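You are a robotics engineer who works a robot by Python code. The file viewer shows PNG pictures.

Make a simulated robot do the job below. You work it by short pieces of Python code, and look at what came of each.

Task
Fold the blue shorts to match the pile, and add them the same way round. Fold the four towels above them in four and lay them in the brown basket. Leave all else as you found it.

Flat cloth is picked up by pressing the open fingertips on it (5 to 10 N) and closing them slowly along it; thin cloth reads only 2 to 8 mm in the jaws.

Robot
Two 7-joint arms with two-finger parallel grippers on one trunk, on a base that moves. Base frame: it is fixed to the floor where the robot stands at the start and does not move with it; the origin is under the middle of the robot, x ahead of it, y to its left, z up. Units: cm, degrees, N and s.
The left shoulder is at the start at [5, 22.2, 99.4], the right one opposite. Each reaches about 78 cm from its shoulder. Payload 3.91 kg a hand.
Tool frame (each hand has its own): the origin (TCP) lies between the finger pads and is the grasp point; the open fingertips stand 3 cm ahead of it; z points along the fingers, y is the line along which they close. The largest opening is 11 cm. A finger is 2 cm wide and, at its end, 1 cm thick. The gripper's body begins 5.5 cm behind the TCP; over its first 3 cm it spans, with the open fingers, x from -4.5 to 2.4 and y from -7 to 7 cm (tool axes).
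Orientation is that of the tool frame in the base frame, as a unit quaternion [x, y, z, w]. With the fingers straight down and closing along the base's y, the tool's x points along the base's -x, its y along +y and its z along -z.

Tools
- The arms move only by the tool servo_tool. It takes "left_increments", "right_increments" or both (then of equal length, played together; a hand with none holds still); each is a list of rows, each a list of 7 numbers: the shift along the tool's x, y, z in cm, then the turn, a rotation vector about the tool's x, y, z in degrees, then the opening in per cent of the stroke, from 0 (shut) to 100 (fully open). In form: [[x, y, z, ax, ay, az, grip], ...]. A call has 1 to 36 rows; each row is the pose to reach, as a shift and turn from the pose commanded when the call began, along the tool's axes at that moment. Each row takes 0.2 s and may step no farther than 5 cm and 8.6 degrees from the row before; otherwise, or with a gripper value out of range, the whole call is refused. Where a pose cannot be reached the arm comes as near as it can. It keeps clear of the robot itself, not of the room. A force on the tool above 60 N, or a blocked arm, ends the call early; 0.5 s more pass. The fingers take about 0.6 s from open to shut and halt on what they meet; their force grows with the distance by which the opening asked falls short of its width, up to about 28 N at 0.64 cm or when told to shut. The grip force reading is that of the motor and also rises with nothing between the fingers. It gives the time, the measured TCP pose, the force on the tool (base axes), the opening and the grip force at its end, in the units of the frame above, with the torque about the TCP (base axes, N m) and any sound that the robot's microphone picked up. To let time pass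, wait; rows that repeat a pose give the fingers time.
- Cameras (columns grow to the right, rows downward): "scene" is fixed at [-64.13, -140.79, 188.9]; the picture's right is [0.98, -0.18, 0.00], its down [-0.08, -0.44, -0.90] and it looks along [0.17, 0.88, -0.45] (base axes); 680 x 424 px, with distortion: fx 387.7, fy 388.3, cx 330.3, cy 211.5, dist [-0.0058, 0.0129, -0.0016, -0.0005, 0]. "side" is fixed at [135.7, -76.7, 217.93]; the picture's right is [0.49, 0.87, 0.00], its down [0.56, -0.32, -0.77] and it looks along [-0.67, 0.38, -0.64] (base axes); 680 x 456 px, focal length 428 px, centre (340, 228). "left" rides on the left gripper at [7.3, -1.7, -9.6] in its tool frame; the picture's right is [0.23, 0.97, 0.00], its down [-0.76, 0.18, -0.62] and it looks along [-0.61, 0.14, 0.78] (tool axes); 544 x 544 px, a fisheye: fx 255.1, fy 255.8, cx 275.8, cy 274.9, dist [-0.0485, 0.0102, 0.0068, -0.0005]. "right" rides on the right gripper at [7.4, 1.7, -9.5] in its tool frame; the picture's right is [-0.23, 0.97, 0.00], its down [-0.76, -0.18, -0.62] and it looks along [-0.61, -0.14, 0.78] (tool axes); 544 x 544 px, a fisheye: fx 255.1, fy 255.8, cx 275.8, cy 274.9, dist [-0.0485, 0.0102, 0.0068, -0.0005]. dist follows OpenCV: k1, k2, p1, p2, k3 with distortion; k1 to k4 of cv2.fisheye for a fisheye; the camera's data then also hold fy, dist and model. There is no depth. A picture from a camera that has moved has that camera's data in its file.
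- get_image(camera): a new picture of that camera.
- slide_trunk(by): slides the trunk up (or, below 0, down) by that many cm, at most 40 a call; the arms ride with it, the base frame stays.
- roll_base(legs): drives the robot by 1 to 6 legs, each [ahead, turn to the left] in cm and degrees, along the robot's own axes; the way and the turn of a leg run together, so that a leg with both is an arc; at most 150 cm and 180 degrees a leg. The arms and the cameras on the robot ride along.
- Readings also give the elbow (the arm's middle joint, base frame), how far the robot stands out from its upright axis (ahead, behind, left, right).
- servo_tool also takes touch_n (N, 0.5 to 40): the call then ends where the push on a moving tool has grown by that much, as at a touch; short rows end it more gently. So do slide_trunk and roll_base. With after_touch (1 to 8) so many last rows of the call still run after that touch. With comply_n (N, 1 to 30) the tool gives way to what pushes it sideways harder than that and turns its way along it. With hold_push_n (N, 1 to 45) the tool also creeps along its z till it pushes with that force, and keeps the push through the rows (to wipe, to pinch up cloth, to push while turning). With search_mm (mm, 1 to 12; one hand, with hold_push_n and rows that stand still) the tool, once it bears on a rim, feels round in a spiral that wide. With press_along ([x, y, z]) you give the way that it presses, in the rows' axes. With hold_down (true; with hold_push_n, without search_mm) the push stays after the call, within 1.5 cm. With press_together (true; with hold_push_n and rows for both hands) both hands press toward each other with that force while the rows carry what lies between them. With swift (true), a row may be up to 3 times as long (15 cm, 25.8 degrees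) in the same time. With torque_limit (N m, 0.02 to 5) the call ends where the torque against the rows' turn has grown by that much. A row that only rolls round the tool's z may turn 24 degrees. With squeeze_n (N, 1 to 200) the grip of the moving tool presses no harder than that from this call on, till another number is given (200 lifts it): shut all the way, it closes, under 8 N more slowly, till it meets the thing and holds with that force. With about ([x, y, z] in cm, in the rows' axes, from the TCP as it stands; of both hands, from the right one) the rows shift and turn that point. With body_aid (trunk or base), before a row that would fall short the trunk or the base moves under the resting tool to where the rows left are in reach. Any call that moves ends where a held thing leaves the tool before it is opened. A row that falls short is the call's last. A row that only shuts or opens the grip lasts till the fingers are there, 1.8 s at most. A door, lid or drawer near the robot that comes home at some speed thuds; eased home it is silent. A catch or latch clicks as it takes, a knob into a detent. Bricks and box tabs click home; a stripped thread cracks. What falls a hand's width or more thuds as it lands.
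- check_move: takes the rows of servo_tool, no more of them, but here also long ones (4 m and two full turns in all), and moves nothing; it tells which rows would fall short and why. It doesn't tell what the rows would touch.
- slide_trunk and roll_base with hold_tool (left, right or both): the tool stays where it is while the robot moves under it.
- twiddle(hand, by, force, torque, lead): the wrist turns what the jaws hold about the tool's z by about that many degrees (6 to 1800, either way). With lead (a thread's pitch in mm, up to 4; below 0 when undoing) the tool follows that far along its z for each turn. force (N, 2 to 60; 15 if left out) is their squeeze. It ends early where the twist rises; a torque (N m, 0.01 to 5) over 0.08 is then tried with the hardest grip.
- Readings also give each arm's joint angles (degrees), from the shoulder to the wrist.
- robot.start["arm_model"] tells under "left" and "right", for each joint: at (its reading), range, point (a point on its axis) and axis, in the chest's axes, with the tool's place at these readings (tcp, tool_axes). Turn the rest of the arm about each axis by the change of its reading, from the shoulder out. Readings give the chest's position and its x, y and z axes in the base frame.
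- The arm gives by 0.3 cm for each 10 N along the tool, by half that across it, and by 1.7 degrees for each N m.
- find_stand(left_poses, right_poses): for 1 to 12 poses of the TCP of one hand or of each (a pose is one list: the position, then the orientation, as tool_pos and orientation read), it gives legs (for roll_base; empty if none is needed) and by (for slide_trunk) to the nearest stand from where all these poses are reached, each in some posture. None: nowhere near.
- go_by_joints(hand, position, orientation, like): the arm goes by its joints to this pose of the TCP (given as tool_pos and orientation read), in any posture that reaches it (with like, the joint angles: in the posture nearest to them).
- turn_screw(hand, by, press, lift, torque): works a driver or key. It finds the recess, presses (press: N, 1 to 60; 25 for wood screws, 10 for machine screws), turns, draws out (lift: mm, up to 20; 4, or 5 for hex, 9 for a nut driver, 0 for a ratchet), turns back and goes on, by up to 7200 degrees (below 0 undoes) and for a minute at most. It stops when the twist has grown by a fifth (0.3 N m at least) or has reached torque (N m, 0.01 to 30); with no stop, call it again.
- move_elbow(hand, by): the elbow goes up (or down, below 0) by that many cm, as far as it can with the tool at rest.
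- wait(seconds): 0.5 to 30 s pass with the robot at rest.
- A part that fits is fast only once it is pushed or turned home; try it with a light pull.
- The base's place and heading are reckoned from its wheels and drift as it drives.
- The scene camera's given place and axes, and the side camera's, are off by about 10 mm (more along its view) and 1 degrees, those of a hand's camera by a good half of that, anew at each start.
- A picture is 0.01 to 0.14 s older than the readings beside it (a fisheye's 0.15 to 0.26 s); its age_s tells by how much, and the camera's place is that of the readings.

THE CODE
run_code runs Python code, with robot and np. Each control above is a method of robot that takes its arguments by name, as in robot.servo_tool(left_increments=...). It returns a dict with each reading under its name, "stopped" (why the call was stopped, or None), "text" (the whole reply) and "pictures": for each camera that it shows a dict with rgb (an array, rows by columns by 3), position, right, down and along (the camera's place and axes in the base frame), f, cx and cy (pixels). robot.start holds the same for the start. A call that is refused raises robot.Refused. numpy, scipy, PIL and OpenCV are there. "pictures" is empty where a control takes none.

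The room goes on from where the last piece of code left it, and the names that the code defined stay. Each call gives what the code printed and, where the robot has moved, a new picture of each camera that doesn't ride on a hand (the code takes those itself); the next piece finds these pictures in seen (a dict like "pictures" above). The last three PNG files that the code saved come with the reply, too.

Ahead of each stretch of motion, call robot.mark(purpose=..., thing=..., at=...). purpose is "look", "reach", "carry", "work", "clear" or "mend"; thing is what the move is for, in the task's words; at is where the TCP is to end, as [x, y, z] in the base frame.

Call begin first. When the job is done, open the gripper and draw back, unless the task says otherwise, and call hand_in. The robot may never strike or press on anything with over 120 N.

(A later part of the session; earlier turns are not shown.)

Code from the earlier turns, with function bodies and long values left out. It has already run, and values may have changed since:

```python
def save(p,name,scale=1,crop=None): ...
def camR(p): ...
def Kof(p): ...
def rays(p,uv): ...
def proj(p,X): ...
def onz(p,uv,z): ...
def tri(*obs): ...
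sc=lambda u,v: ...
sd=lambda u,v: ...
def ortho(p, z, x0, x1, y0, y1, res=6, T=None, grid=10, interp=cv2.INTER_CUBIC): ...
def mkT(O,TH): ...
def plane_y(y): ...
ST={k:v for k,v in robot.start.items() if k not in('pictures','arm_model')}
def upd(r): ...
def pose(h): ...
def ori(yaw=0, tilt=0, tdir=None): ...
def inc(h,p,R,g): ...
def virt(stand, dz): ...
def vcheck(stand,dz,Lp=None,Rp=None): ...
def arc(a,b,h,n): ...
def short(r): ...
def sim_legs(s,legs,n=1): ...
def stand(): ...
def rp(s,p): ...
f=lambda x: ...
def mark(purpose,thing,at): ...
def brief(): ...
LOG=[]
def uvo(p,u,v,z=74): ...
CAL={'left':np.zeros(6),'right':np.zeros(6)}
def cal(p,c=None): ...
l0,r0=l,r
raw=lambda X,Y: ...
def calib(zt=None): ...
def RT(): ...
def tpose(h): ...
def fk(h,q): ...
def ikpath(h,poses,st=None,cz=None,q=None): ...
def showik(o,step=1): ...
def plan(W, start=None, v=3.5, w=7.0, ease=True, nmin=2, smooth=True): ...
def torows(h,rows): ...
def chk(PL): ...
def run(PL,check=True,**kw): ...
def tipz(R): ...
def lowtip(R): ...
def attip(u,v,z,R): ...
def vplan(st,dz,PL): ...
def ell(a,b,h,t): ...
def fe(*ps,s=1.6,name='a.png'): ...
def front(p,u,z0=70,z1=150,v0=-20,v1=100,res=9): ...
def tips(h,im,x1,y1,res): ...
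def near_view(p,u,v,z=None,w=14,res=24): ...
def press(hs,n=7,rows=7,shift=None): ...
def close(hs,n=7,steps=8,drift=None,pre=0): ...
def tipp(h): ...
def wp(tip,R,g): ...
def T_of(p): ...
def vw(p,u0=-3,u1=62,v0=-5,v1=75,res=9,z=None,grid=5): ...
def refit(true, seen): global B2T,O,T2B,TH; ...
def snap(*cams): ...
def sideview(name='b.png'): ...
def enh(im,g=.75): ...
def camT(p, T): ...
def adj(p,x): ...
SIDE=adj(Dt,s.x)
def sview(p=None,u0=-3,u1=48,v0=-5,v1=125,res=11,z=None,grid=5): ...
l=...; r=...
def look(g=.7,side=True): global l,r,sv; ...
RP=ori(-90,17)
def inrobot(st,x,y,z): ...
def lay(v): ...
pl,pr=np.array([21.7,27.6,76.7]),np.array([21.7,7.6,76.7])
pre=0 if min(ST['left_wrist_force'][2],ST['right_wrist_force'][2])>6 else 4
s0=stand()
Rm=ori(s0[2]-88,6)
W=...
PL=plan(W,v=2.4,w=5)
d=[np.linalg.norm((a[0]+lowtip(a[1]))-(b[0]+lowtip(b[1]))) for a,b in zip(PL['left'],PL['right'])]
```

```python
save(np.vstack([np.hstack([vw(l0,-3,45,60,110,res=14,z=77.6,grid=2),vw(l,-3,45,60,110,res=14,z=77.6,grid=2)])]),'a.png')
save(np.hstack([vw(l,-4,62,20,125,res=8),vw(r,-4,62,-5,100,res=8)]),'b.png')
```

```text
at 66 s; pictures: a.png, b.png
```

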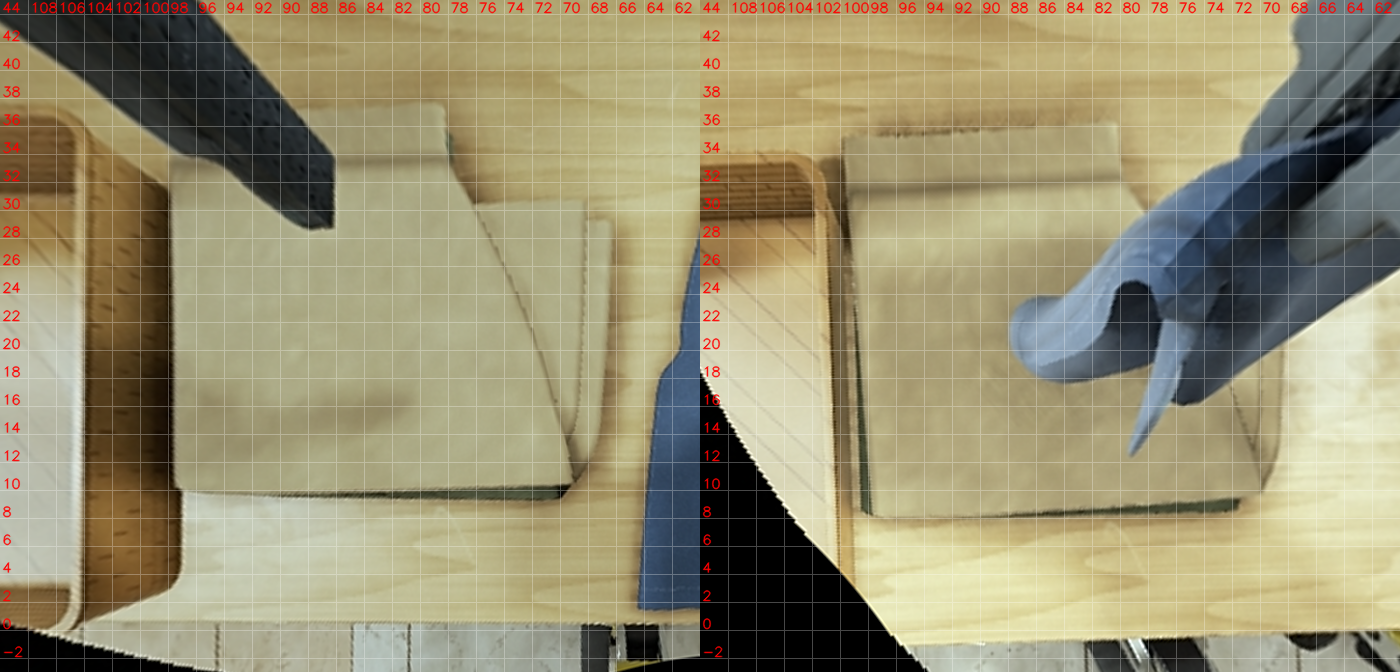

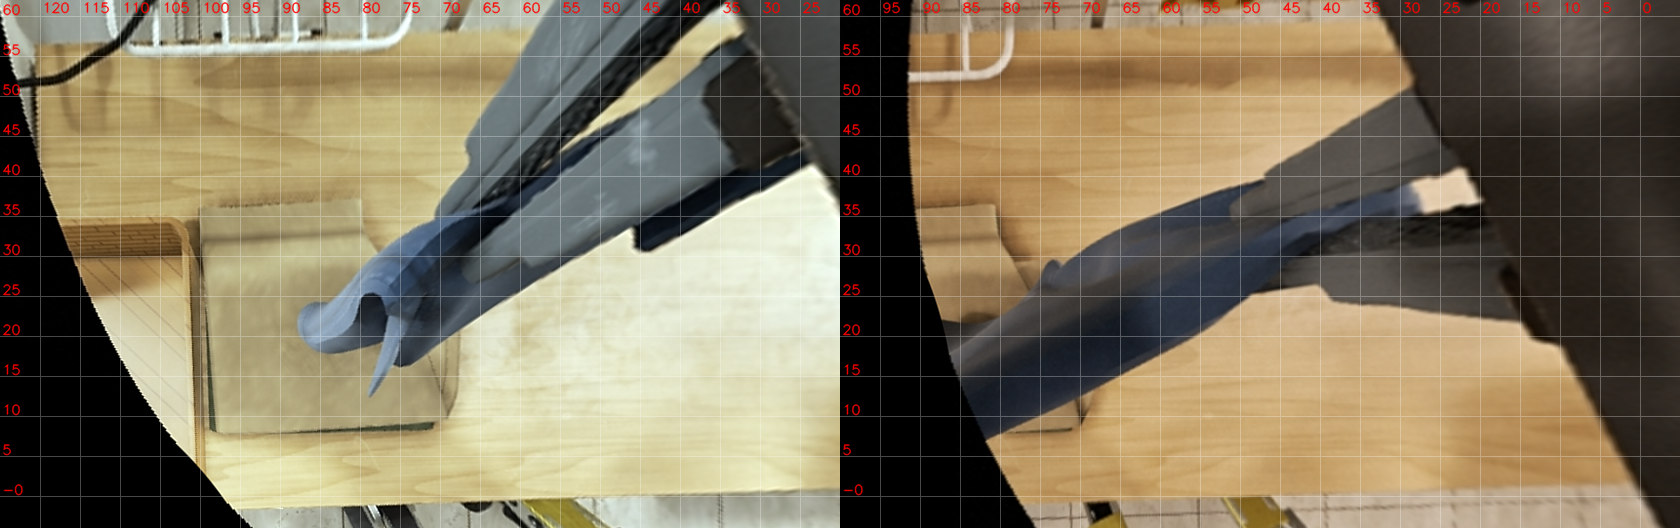

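```python
refit([(37.6,78.3),(10.3,69.1),(10.1,97.5),(0,25),(0,90)],[(36.3,80.2),(9.6,69.9),(8.2,97.7),(.8,25.6),(-1.5,90.6)]); brief()
VL,VR=93.0,73.0
def lay(v): return [wp([37.5,v,105],ori(-90,25,0),0),wp([30,v,97],ori(-90,28,0),0),wp([20,v,87],ori(-90,35,0),0),wp([13.5,v,79.5],ori(-90,42,0),0)]
W2={'left':lay(VL),'right':lay(VR)}
print(chk(W2))
for h in W2: showik(ikpath(h,W2[h]))
if chk(W2)=='ok':
    PL=plan({h:W2[h][:1] for h in W2},v=2.3,w=5); print(len(PL['left'])); mark('carry','blue shorts',[13,93,82]); run(PL); brief(); look()
    save(snap('scene'),'c.png',6,(480,150,640,320))
```

```text
dTH 2.114474633962824 res 0.49985469486540524
L tcp [ 19.43  82.1  108.98] F [-1.1, -0.9, -1.3] open 0.75 gf 15.7 elbow [ -6.04  95.13 117.7 ] q [107.7, 31.6, -81.2, 80.9, 106.3, -104.9, -33.9]
R tcp [ 28.2   64.25 109.09] F [-0.3, 1.5, -1.4] open 1.04 gf 25.4 elbow [ 20.79  38.57 122.3 ] q [116.4, 11.9, -95.7, 67.6, -69.7, 104.7, -36.8]
t 64.8 stand [-19.13  49.78  24.12] chest z 109.38 stopped None
ok
[104  10 -82  25  90 -82 -98] err 0.0 elbow [  1.  87. 117.] wrist [ 28.  93. 125.]
[ 95  39 -84  76  85 -72 -76] err 0.0 elbow [ -8.  98. 112.] wrist [ 20.  93. 116.]
[ 82  63 -89 108  70 -54 -63] err 0.0 elbow [-20. 102. 107.] wrist [  7.  93. 105.]
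[ 68  75 -93 118  46 -34 -51] err 0.0 elbow [-27. 102. 106.] wrist [-1. 93. 96.]
[ 114   -4 -104   45  -86   88  -19] err 0.0 elbow [ 18.  46. 121.] wrist [ 28.  73. 125.]
[ 113    0 -108   75  -91   83    7] err 0.0 elbow [ 19.  44. 120.] wrist [ 20.  73. 116.]
[ 108   -9 -115   92 -102   81   37] err 0.0 elbow [ 17.  49. 118.] wrist [  7.  73. 105.]
[  98  -23 -122   91 -111   87   53] err 0.0 elbow [ 14.  54. 112.] wrist [-1. 73. 96.]
10
["left joints allow a turn about the tool's z of: [70.0, -260.0]", "right joints allow a turn about the tool's z of: [190.0, -150.0]"]
L tcp [ 36.24  92.91 107.69] F [-2.2, -2.5, -0.9] open 0.73 gf 14.8 elbow [  1.23  87.73 116.6 ] q [103.5, 12.0, -81.1, 28.9, 89.1, -82.7, -96.3]
R tcp [ 36.19  73.05 107.72] F [0.2, 2.6, -2.8] open 1.04 gf 24.6 elbow [ 18.04  46.3  121.01] q [114.0, -3.9, -103.4, 46.4, -86.5, 88.5, -18.3]
t 68.1 stand [-19.14  49.79  24.12] chest z 109.38 stopped None
at 69 s; pictures: scene, side, a.png, b.png, c.png
```

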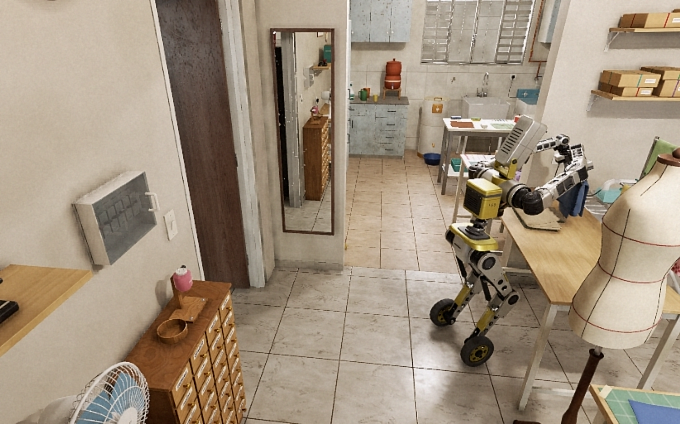

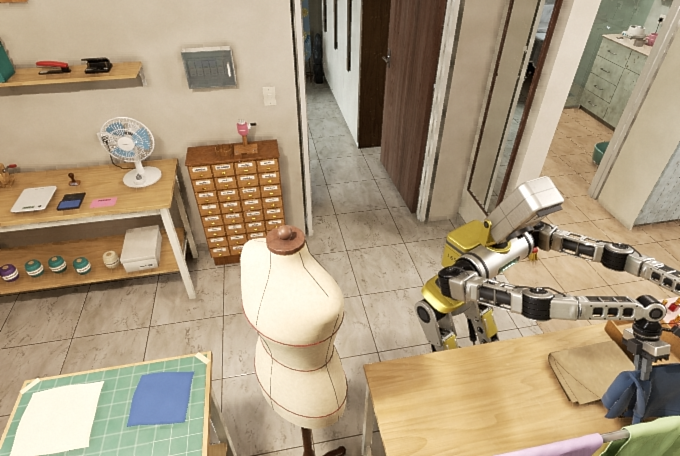

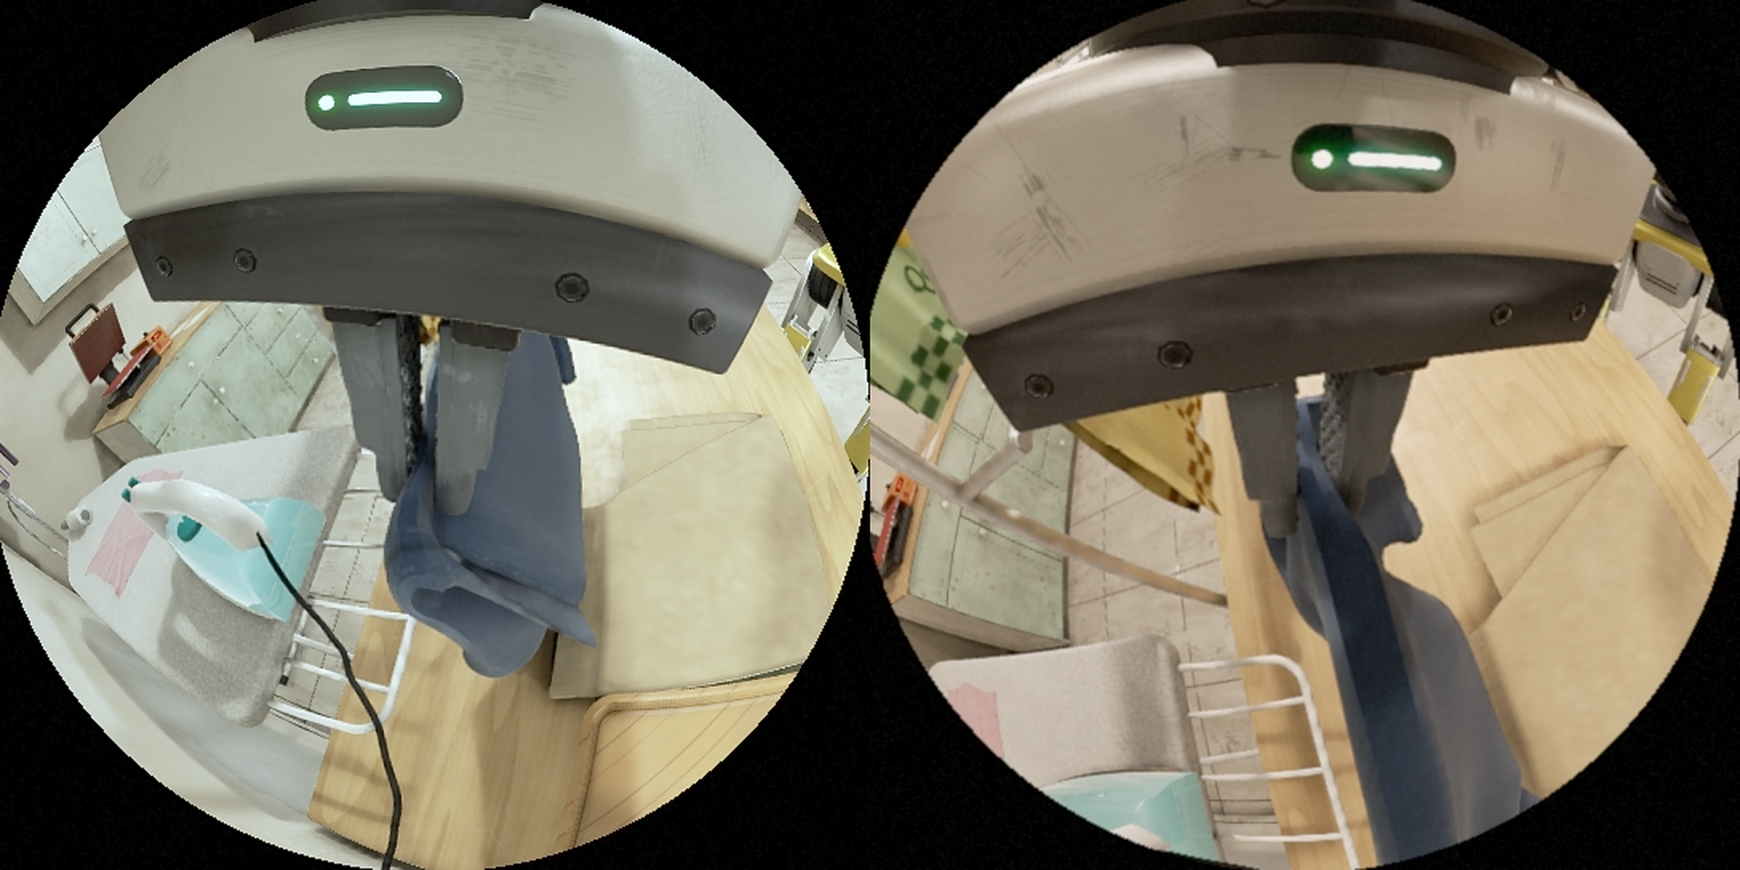

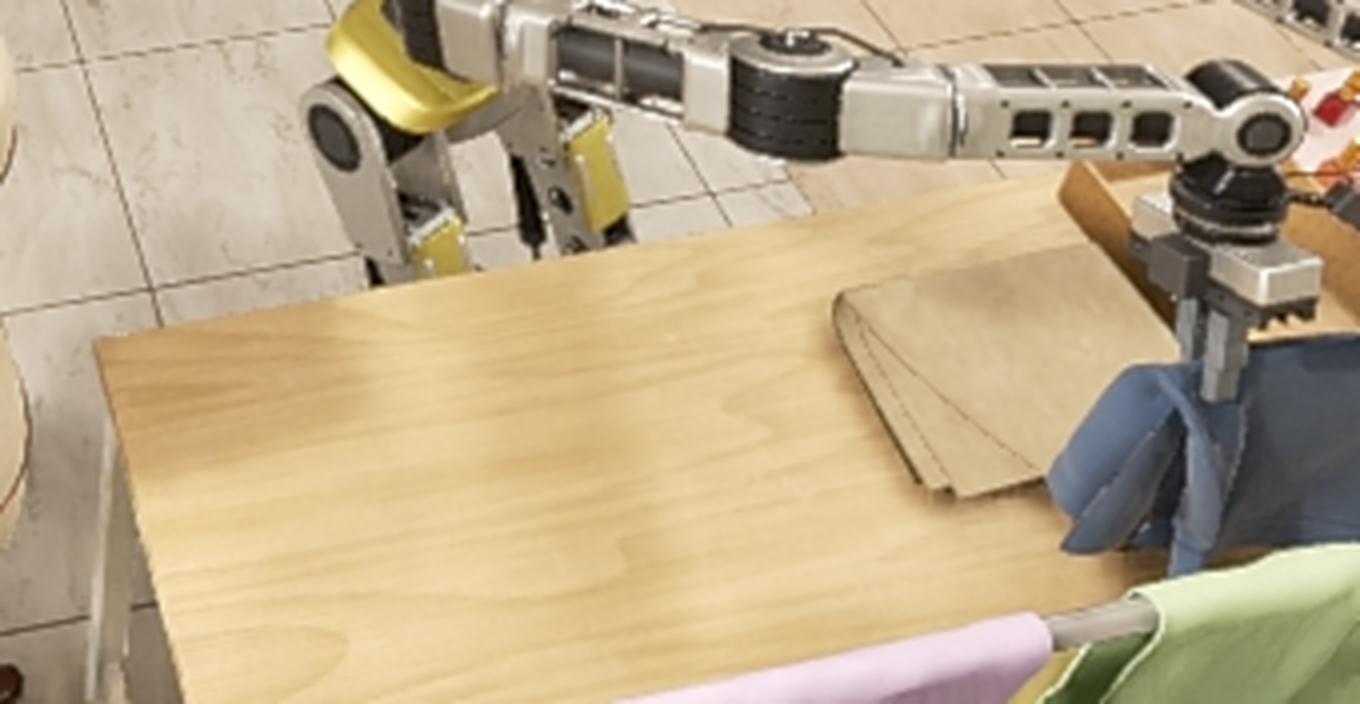

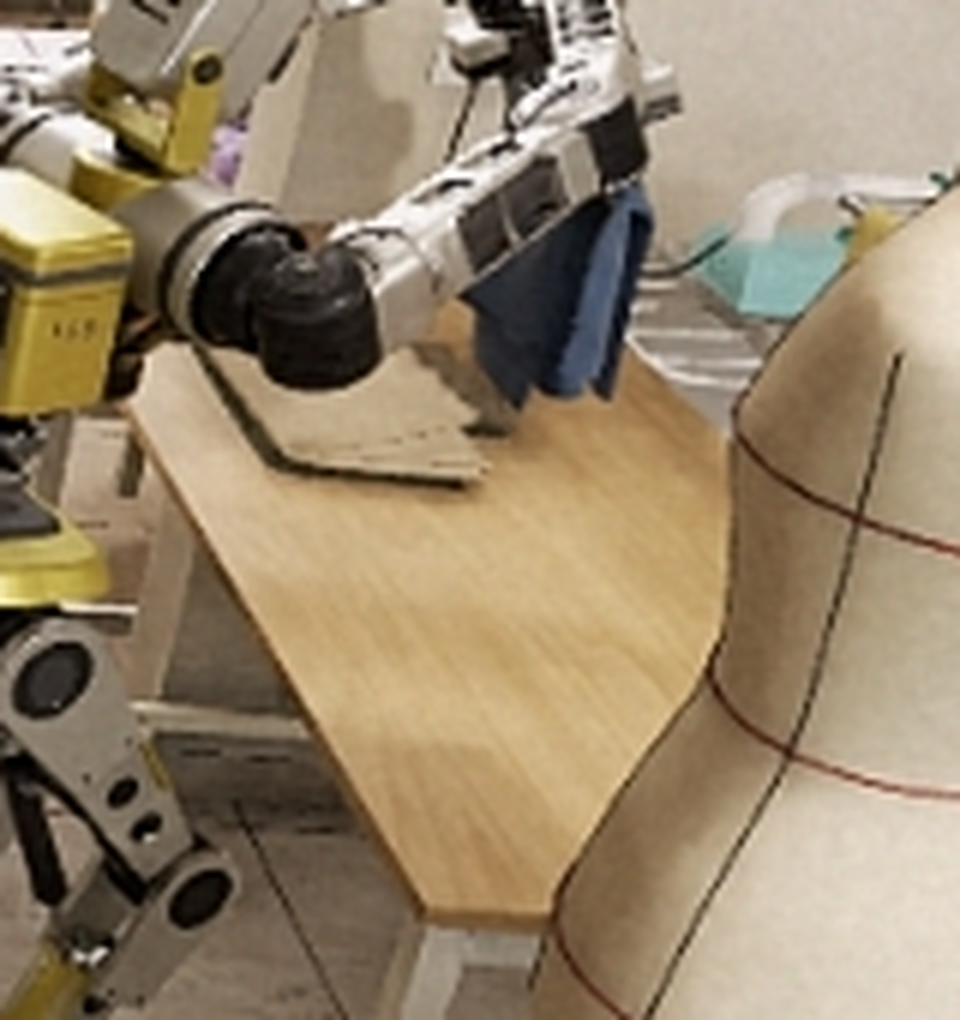

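```python
path=[(41.3,25.5,35),(38.5,22.5,35),(34,18.5,35),(27,13.5,35),(20,8,37),(15.8,4,40),(13.6,1.9,42)]
W={h:[wp([u,v,78+hh],ori(-90,t,0),0) for u,hh,t in path] for h,v in(('left',VL),('right',VR))}
PL=plan(W,v=1.9,w=5); print(len(PL['left']),chk(PL))
mark('carry','blue shorts',W['left'][-1][0]); run(PL); brief(); print(tipp('left'),tipp('right')); look()
save(snap('scene'),'c.png',6,(480,150,640,320))
```

```text
23 ok
["left joints allow a turn about the tool's z of: [150.0, -230.0]", "right joints allow a turn about the tool's z of: [140.0, -220.0]"]
L tcp [11.87 93.14 82.42] F [2.2, -1.6, 6.9] open 0.81 gf 16.9 elbow [-26.97 101.54 105.9 ] q [68.7, 75.8, -93.5, 119.1, 45.4, -34.1, -50.4]
R tcp [11.67 73.2  82.38] F [2.5, 0.3, 2.8] open 0.96 gf 28.3 elbow [ 15.24  53.27 109.3 ] q [91.7, -19.4, -116.1, 91.2, -118.1, 95.1, 50.4]
t 77.9 stand [-19.13  49.78  24.12] chest z 109.34 stopped None
[13.92 93.14 80.23] [13.7  73.21 80.17]
at 79 s; pictures: scene, side, a.png, b.png, c.png
```

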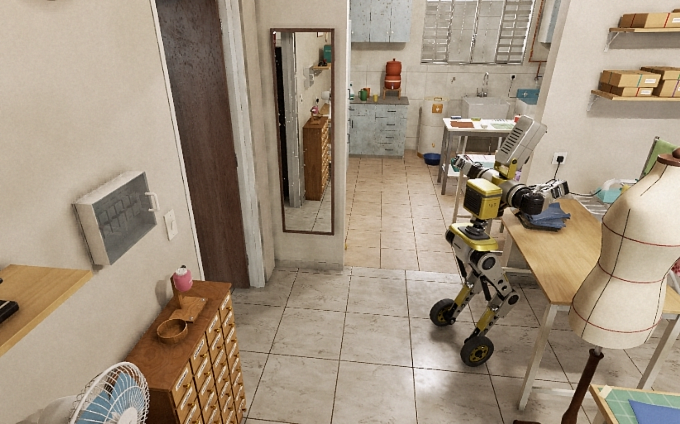

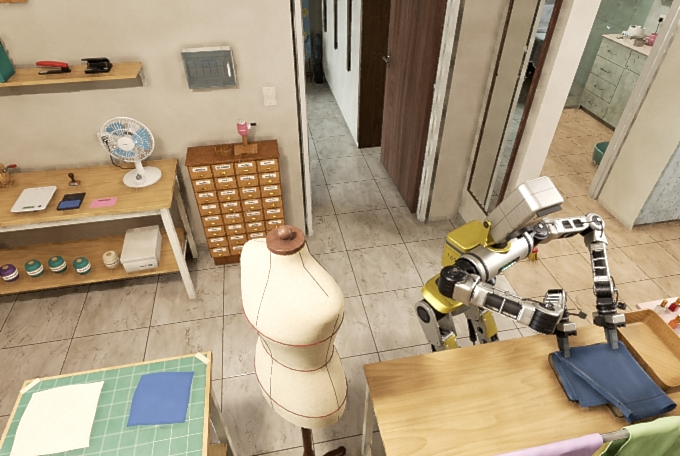

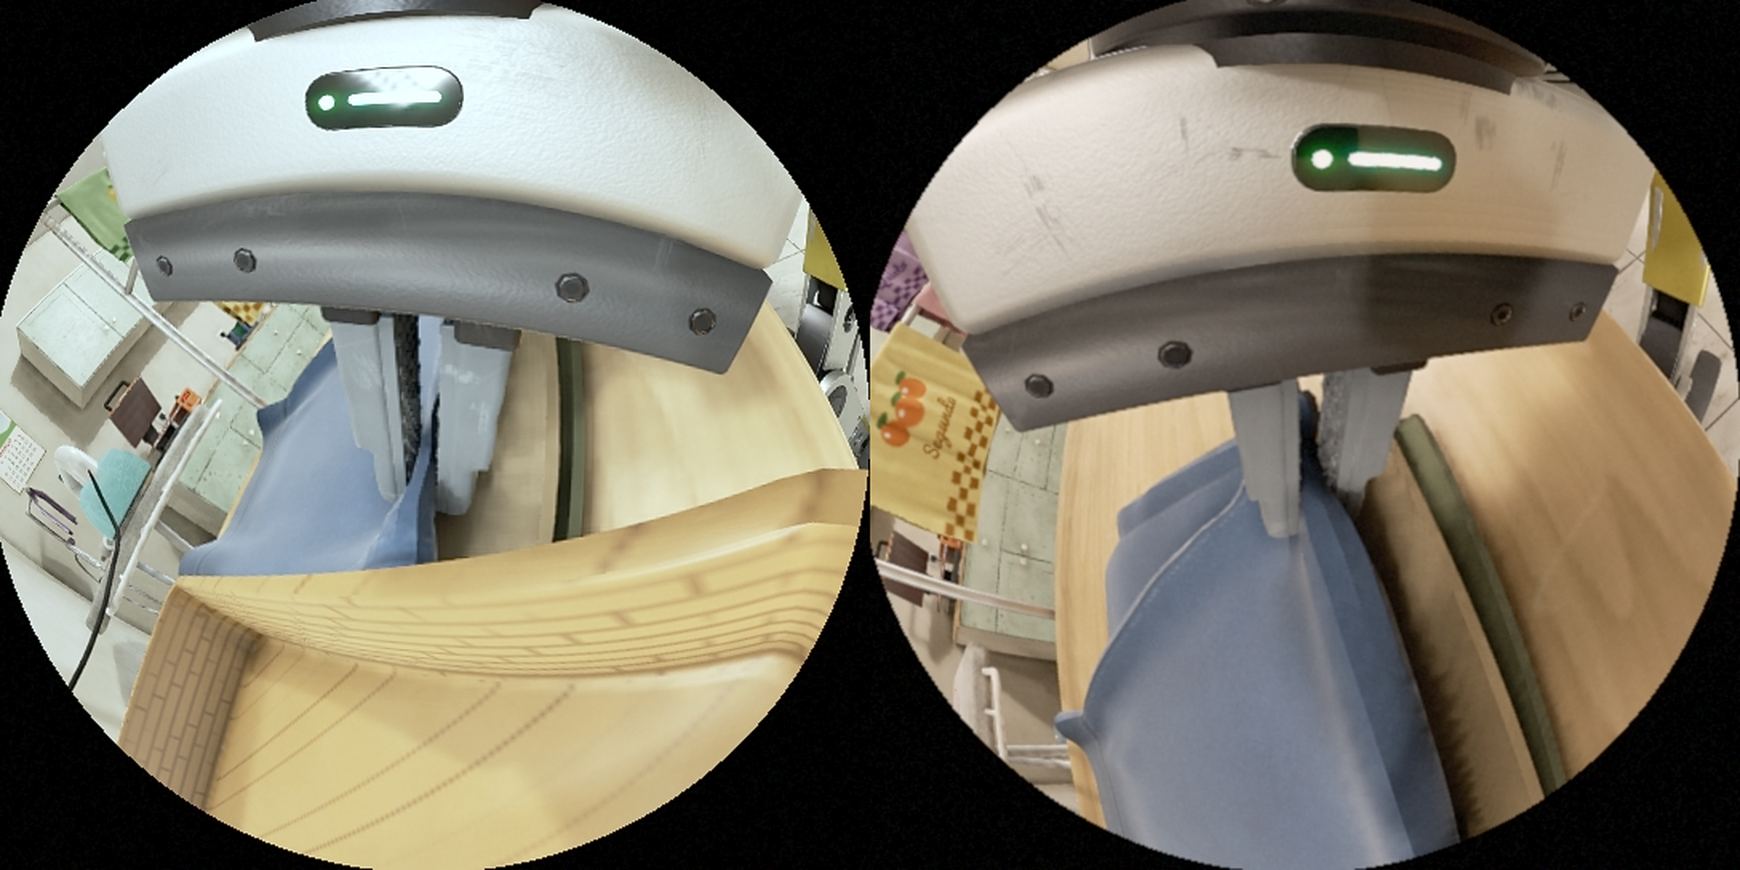

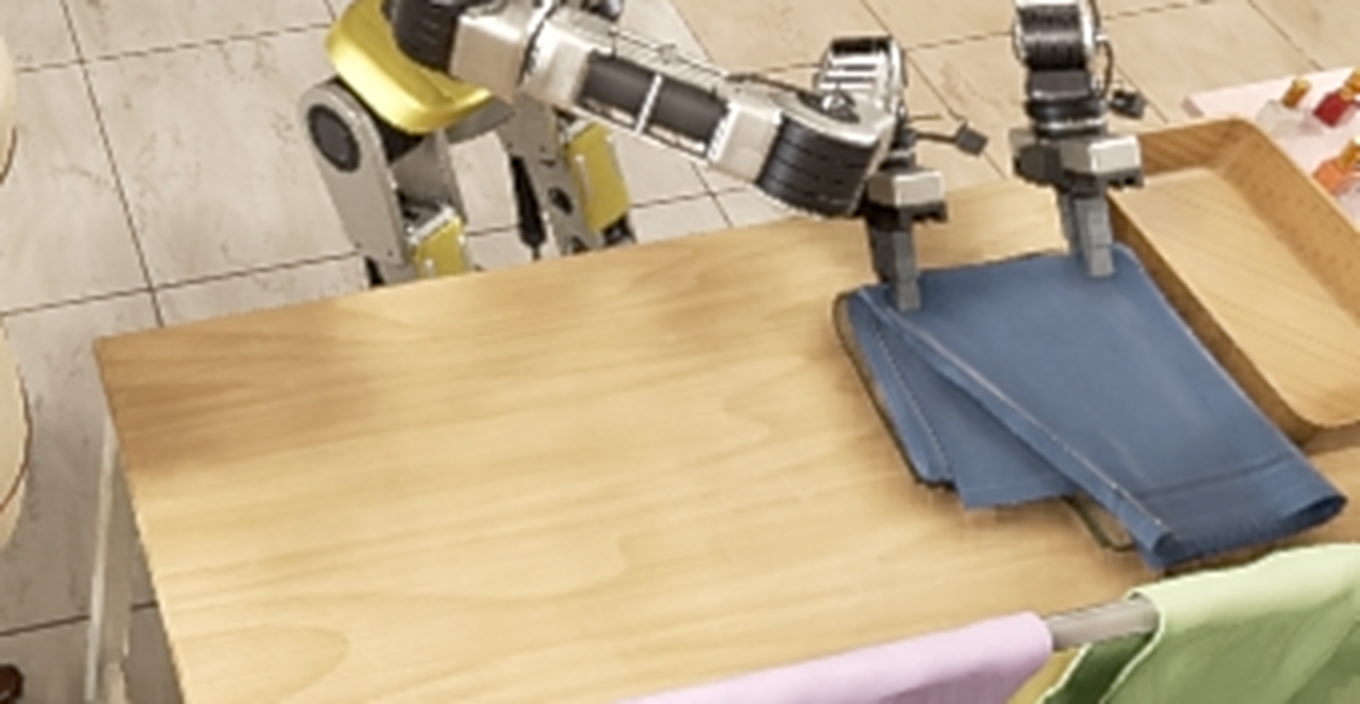

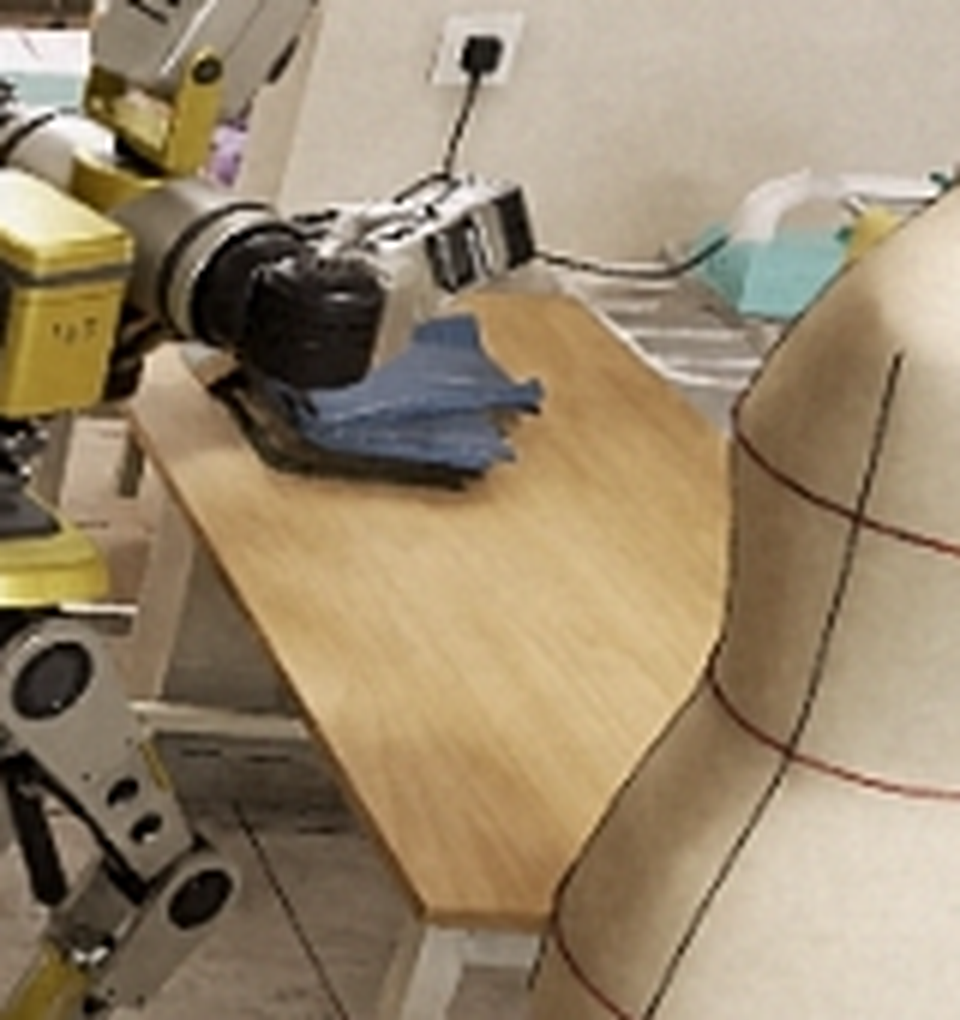

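```python
Rr=ori(-90,38,0)
W={h:[wp([12.2,v,80.7],Rr,0)] for h,v in(('left',92.8),('right',72.8))}
W3={'left':[wp([13.0,92.8,81.6],Rr,30),wp([10,92.6,81.9],ori(-90,28,0),30),wp([9,91,86],ori(-85,18,0),35),wp([14,82,98],ori(-50,12,0),50)],
    'right':[wp([13.0,72.8,81.6],Rr,30),wp([10,72.6,81.9],ori(-90,28,0),30),wp([9,71,86],ori(-85,18,0),35),wp([18,58,98],ori(-50,12,0),50)]}
allp={h:W[h]+W3[h] for h in W}; print(chk(allp))
for h in allp: showik(ikpath(h,allp[h]))
```

```text
ok
[ 72  76 -94 121  54 -40 -55] err 0.0 elbow [-28. 102. 106.] wrist [-1. 93. 98.]
[ 73  75 -93 120  56 -42 -56] err 0.0 elbow [-27. 102. 107.] wrist [-1. 93. 99.]
[ 77  76 -93 122  66 -53 -62] err 0.0 elbow [-27. 102. 107.] wrist [ -0.  93. 101.]
[ 85  71 -89 122  78 -71 -57] err 0.0 elbow [-24. 102. 108.] wrist [  2.  91. 107.]
[ 99  45 -81 111  94 -93  -8] err 0.0 elbow [-12.  99. 113.] wrist [ 10.  81. 120.]
[  92  -17 -113   94 -116   94   49] err 0.0 elbow [ 16.  53. 110.] wrist [-1. 73. 98.]
[  93  -16 -112   94 -115   94   48] err 0.0 elbow [ 16.  52. 110.] wrist [-1. 73. 99.]
[  92  -13 -107   96 -110   93   46] err 0.0 elbow [ 17.  51. 110.] wrist [ -0.  73. 101.]
[  95   -6  -98  101 -101   92   37] err 0.0 elbow [ 19.  48. 112.] wrist [  2.  71. 107.]
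[106  30 -85 117 -83  99 -19] err 0.0 elbow [ 23.  30. 117.] wrist [ 14.  57. 120.]
at 82 s; pictures: scene, side
```

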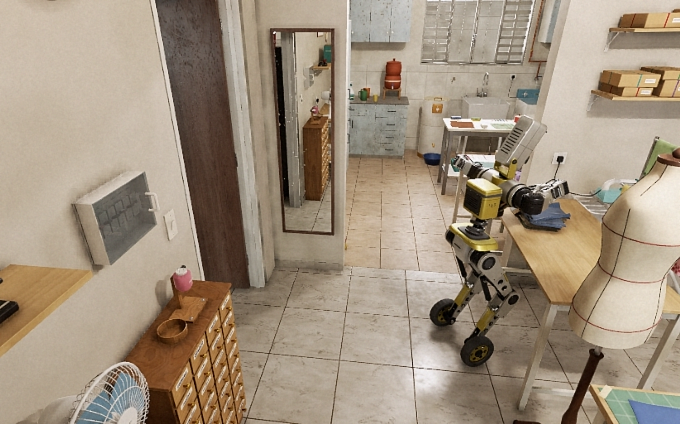

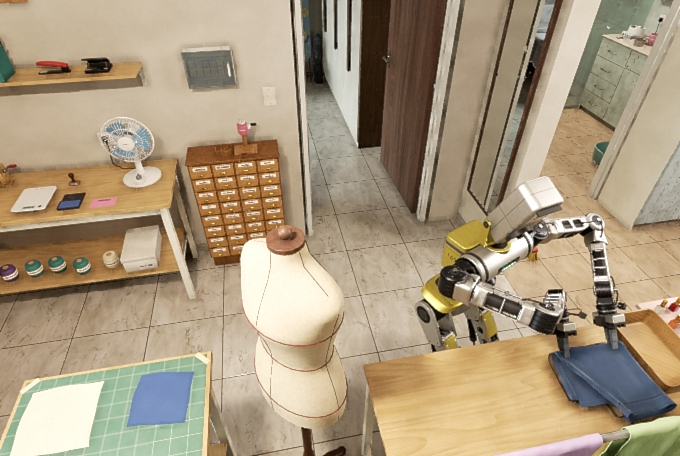

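```python
mark('carry','blue shorts',W['left'][-1][0]); run(plan(W,v=1.0))
mark('clear','blue shorts',W3['left'][-1][0])
PLa=plan({h:W3[h][:2] for h in W3},v=1.2,ease=False,nmin=5)
PLb=plan({h:W3[h][2:] for h in W3},start={h:PLa[h][-1] for h in W3},v=3.5)
PL={h:PLa[h]+PLb[h] for h in W3}; print(len(PL['left'])); run(PL); brief(); look()
save(np.hstack([vw(l0,-3,45,60,110,res=14,z=77.6,grid=2),enh(vw(l,-3,45,60,110,res=14,z=80,grid=2))]),'c.png')
```

```text
["left joints allow a turn about the tool's z of: [120.0, -230.0]", "right joints allow a turn about the tool's z of: [140.0, -220.0]"]
14
["left joints allow a turn about the tool's z of: [160.0, -180.0]", "right joints allow a turn about the tool's z of: [190.0, -150.0]"]
L tcp [ 14.13  81.44 100.88] F [-1.4, 1.9, -0.4] open 5.49 gf 0.0 elbow [-11.39  99.27 113.2 ] q [99.3, 45.8, -81.3, 111.2, 94.3, -93.4, -7.9]
R tcp [ 18.14  57.2  100.91] F [-0.9, 0.5, -1.2] open 5.49 gf 0.2 elbow [ 23.62  29.92 116.9 ] q [106.3, 30.1, -86.2, 117.6, -82.5, 98.2, -19.0]
t 86.3 stand [-19.14  49.79  24.12] chest z 109.29 stopped None
at 86 s; pictures: scene, side, a.png, b.png, c.png
```

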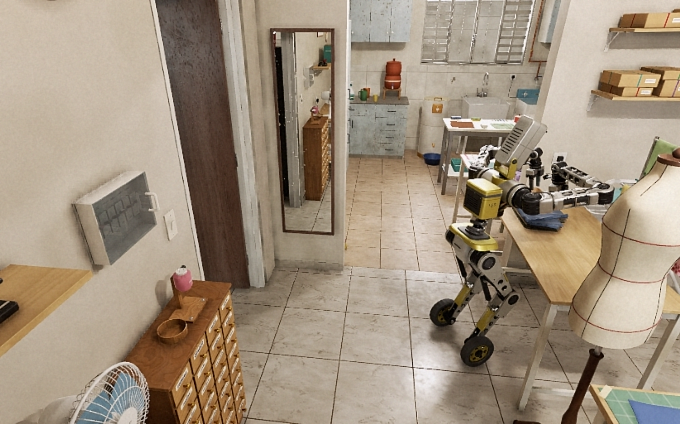

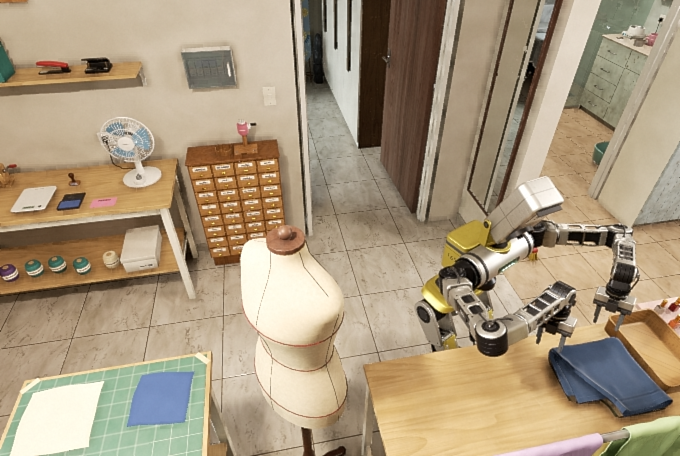

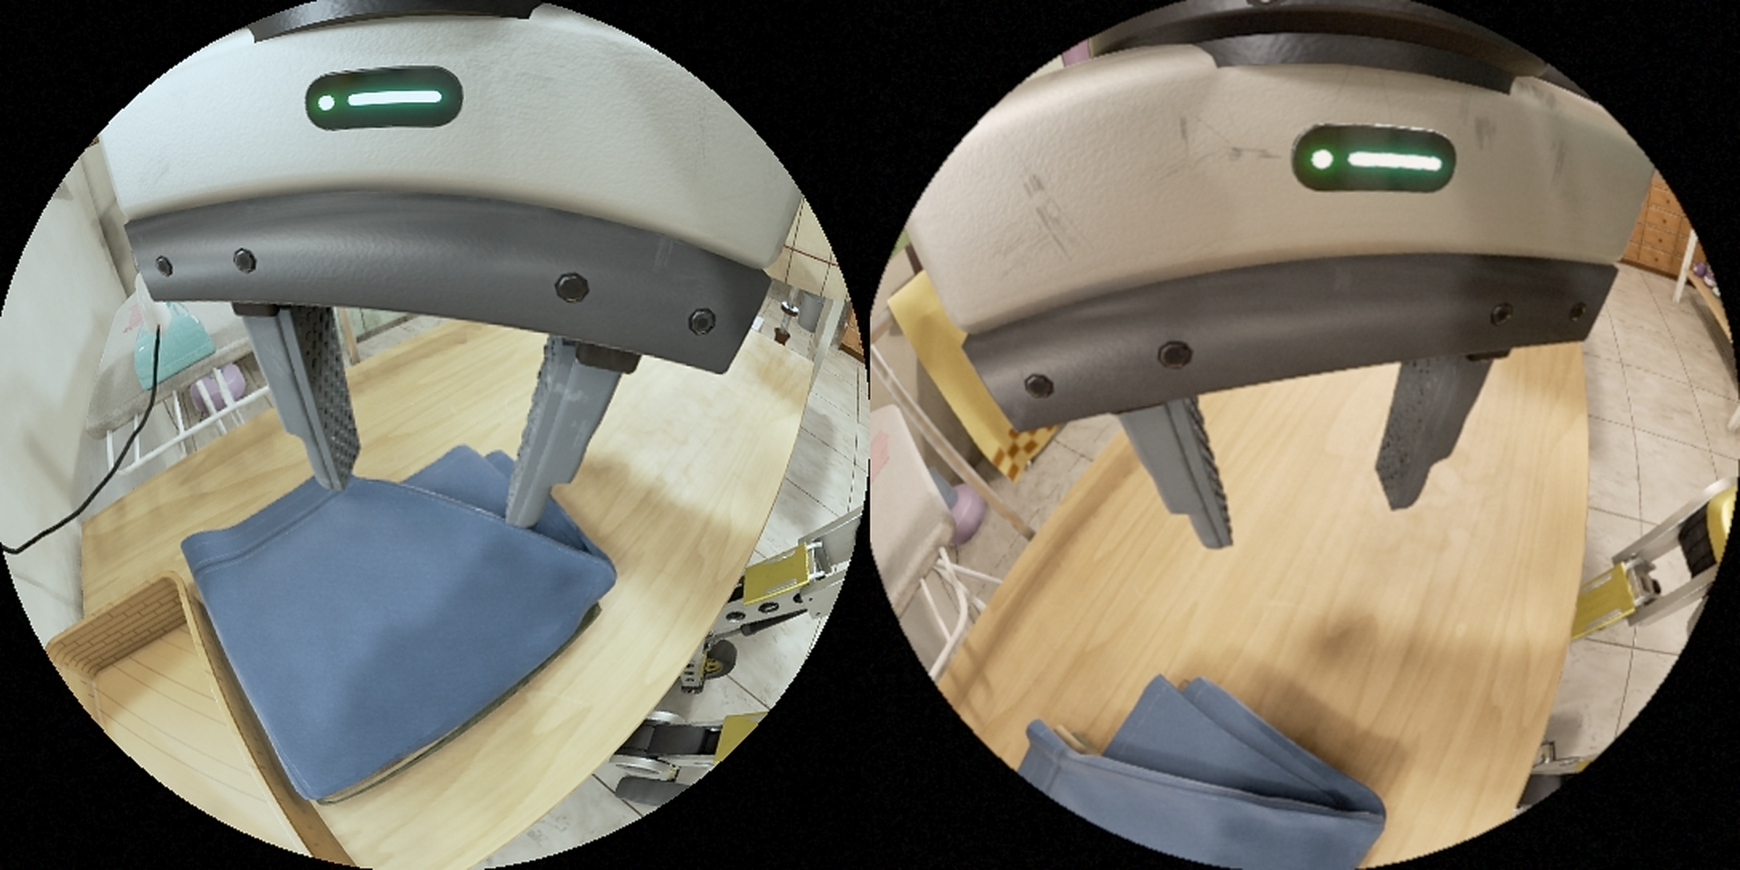

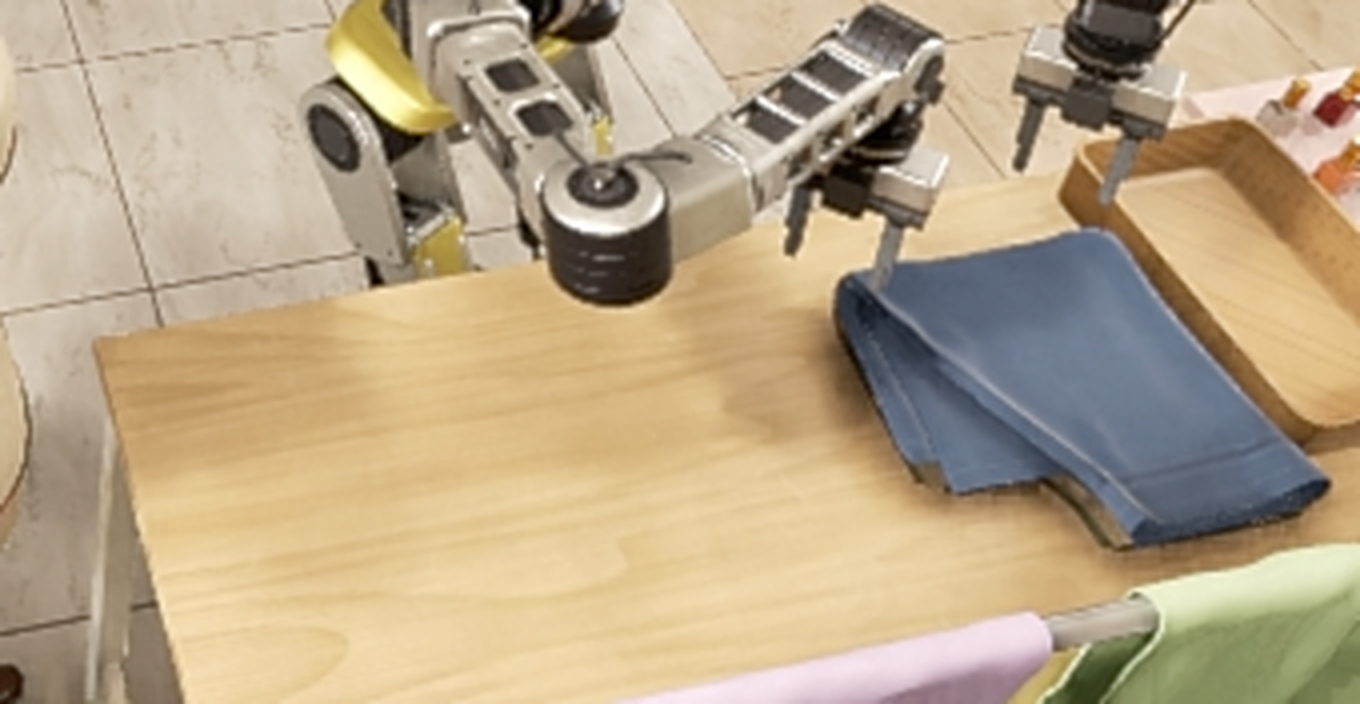

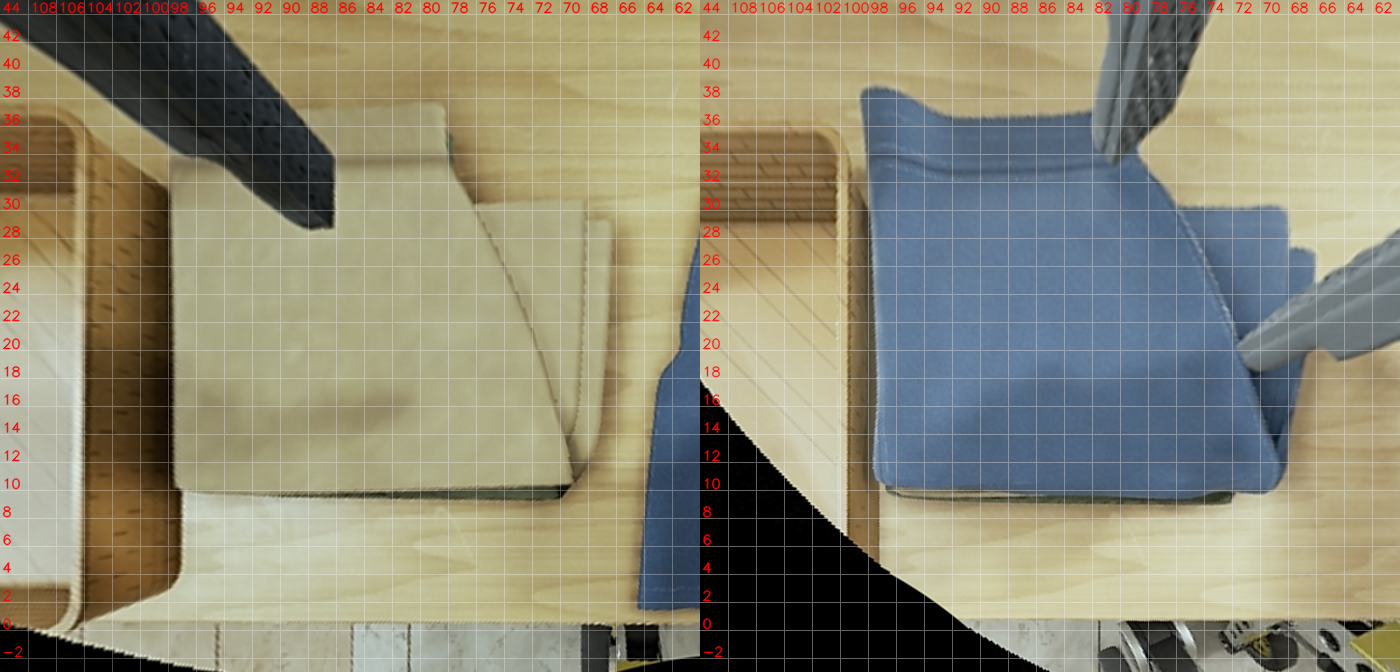

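```python
for i,p in enumerate(LOG):
    if p['cam'] in CAL: q=camT(cal(p),p['T']); print(i,p['cam'],p['t'],q['position'].round(1),q['along'].round(2))
def CT(p):
    if p['cam']=='side': q=dict(SIDE); q['rgb']=p['rgb']; return q
    return camT(cal(p),p['T'])
PU=lambda u:(lambda P:np.stack([np.full(len(P),float(u)),P[:,1],P[:,0]],1))
def front(p,u,z0=75,z1=145,v0=-12,v1=78,res=8,grid=5): return ortho(CT(p),0,z0,z1,v0,v1,res=res,T=PU(u),grid=grid)
idx=[i for i,p in enumerate(LOG) if p['cam'] in CAL and ((p['cam']=='left' and p['t'] in(10.6,25.1,40.0,77.9)) or (p['cam']=='right' and p['t'] in(68.1,77.9)))]
print(idx)
ims=[enh(front(LOG[i],57)) for i in idx]
save(np.vstack([np.hstack(ims[:2]),np.hstack(ims[2:4])]),'a.png'); save(np.hstack(ims[4:6]),'b.png')
```

```text
0 left 8.9 [ 12.2  67.2 109.8] [ 0.61  0.14 -0.78]
1 right 8.9 [  9.2  34.5 110.2] [ 0.6  -0.14 -0.78]
2 left 10.6 [ 17.2  60.3 100.7] [ 0.94  0.14 -0.32]
3 right 10.6 [  4.6  48.9 105.4] [ 0.52 -0.14 -0.84]
4 left 12.7 [30.3 49.  84.3] [ 0.94  0.14 -0.32]
5 right 12.7 [-0.8 62.3 91.6] [ 0.43 -0.14 -0.89]
6 right 16.8 [-0.5 60.3 90.3] [ 0.43 -0.13 -0.89]
7 left 19.0 [30.2 48.7 83. ] [ 0.94  0.14 -0.32]
8 left 22.0 [30.2 46.7 82.8] [ 0.94  0.14 -0.31]
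9 left 25.1 [30.3 36.6 95.1] [ 0.94  0.14 -0.32]
10 right 25.1 [ -0.3  40.8 110.7] [ 0.42 -0.14 -0.9 ]
12 left 32.2 [30.1 36.1 95.1] [ 0.94  0.13 -0.32]
13 right 32.2 [ -0.3  40.7 110.6] [ 0.42 -0.15 -0.9 ]
14 left 35.8 [31.2 21.4 87.7] [ 0.89 -0.25 -0.39]
15 right 35.8 [-2.  10.4 94.1] [ 0.57 -0.24 -0.78]
17 left 40.0 [24.9 18.3 98. ] [ 0.86 -0.08 -0.51]
18 right 40.0 [  2.1  11.9 103.7] [ 0.57 -0.24 -0.79]
20 left 42.5 [28.2 28.8 89.2] [ 0.41 -0.47 -0.78]
21 right 42.5 [12.3 22.6 89.9] [ 0.05 -0.62 -0.78]
22 left 44.8 [27.9 20.  88.1] [ 0.46 -0.55 -0.7 ]
23 right 44.8 [12.3 14.1 89.7] [ 0.06 -0.62 -0.78]
25 left 48.0 [ 21.7  23.6 100.8] [ 0.47 -0.59 -0.66]
26 right 48.0 [  8.8  12.6 103.7] [ 0.05 -0.62 -0.79]
28 left 56.0 [20.  37.1 86.1] [ 0.14 -0.82 -0.56]
29 right 56.0 [23.5 16.7 87. ] [-0.14 -0.81 -0.57]
31 left 57.6 [20.5 37.1 95. ] [ 0.14 -0.81 -0.58]
32 right 57.6 [23.6 17.  95.3] [-0.14 -0.83 -0.53]
35 left 64.8 [ 14.4  88.7 117.2] [ 0.43 -0.56 -0.71]
36 right 64.8 [ 26.6  71.7 118.1] [ 0.18 -0.68 -0.71]
39 left 68.1 [ 31.  100.2 115.2] [ 0.45 -0.62 -0.65]
40 right 68.1 [ 33.7  79.5 117.3] [ 0.21 -0.61 -0.77]
43 left 77.9 [  4.5 100.4  87.9] [ 0.63 -0.61 -0.48]
44 right 77.9 [ 6.5 79.6 90.9] [ 0.42 -0.61 -0.68]
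47 left 86.3 [  6.6  85.9 108.6] [ 0.64 -0.38 -0.66]
48 right 86.3 [ 13.5  63.3 110. ] [ 0.43 -0.55 -0.71]
[2, 9, 17, 40, 43, 44]
at 86 s; pictures: a.png, b.png
```

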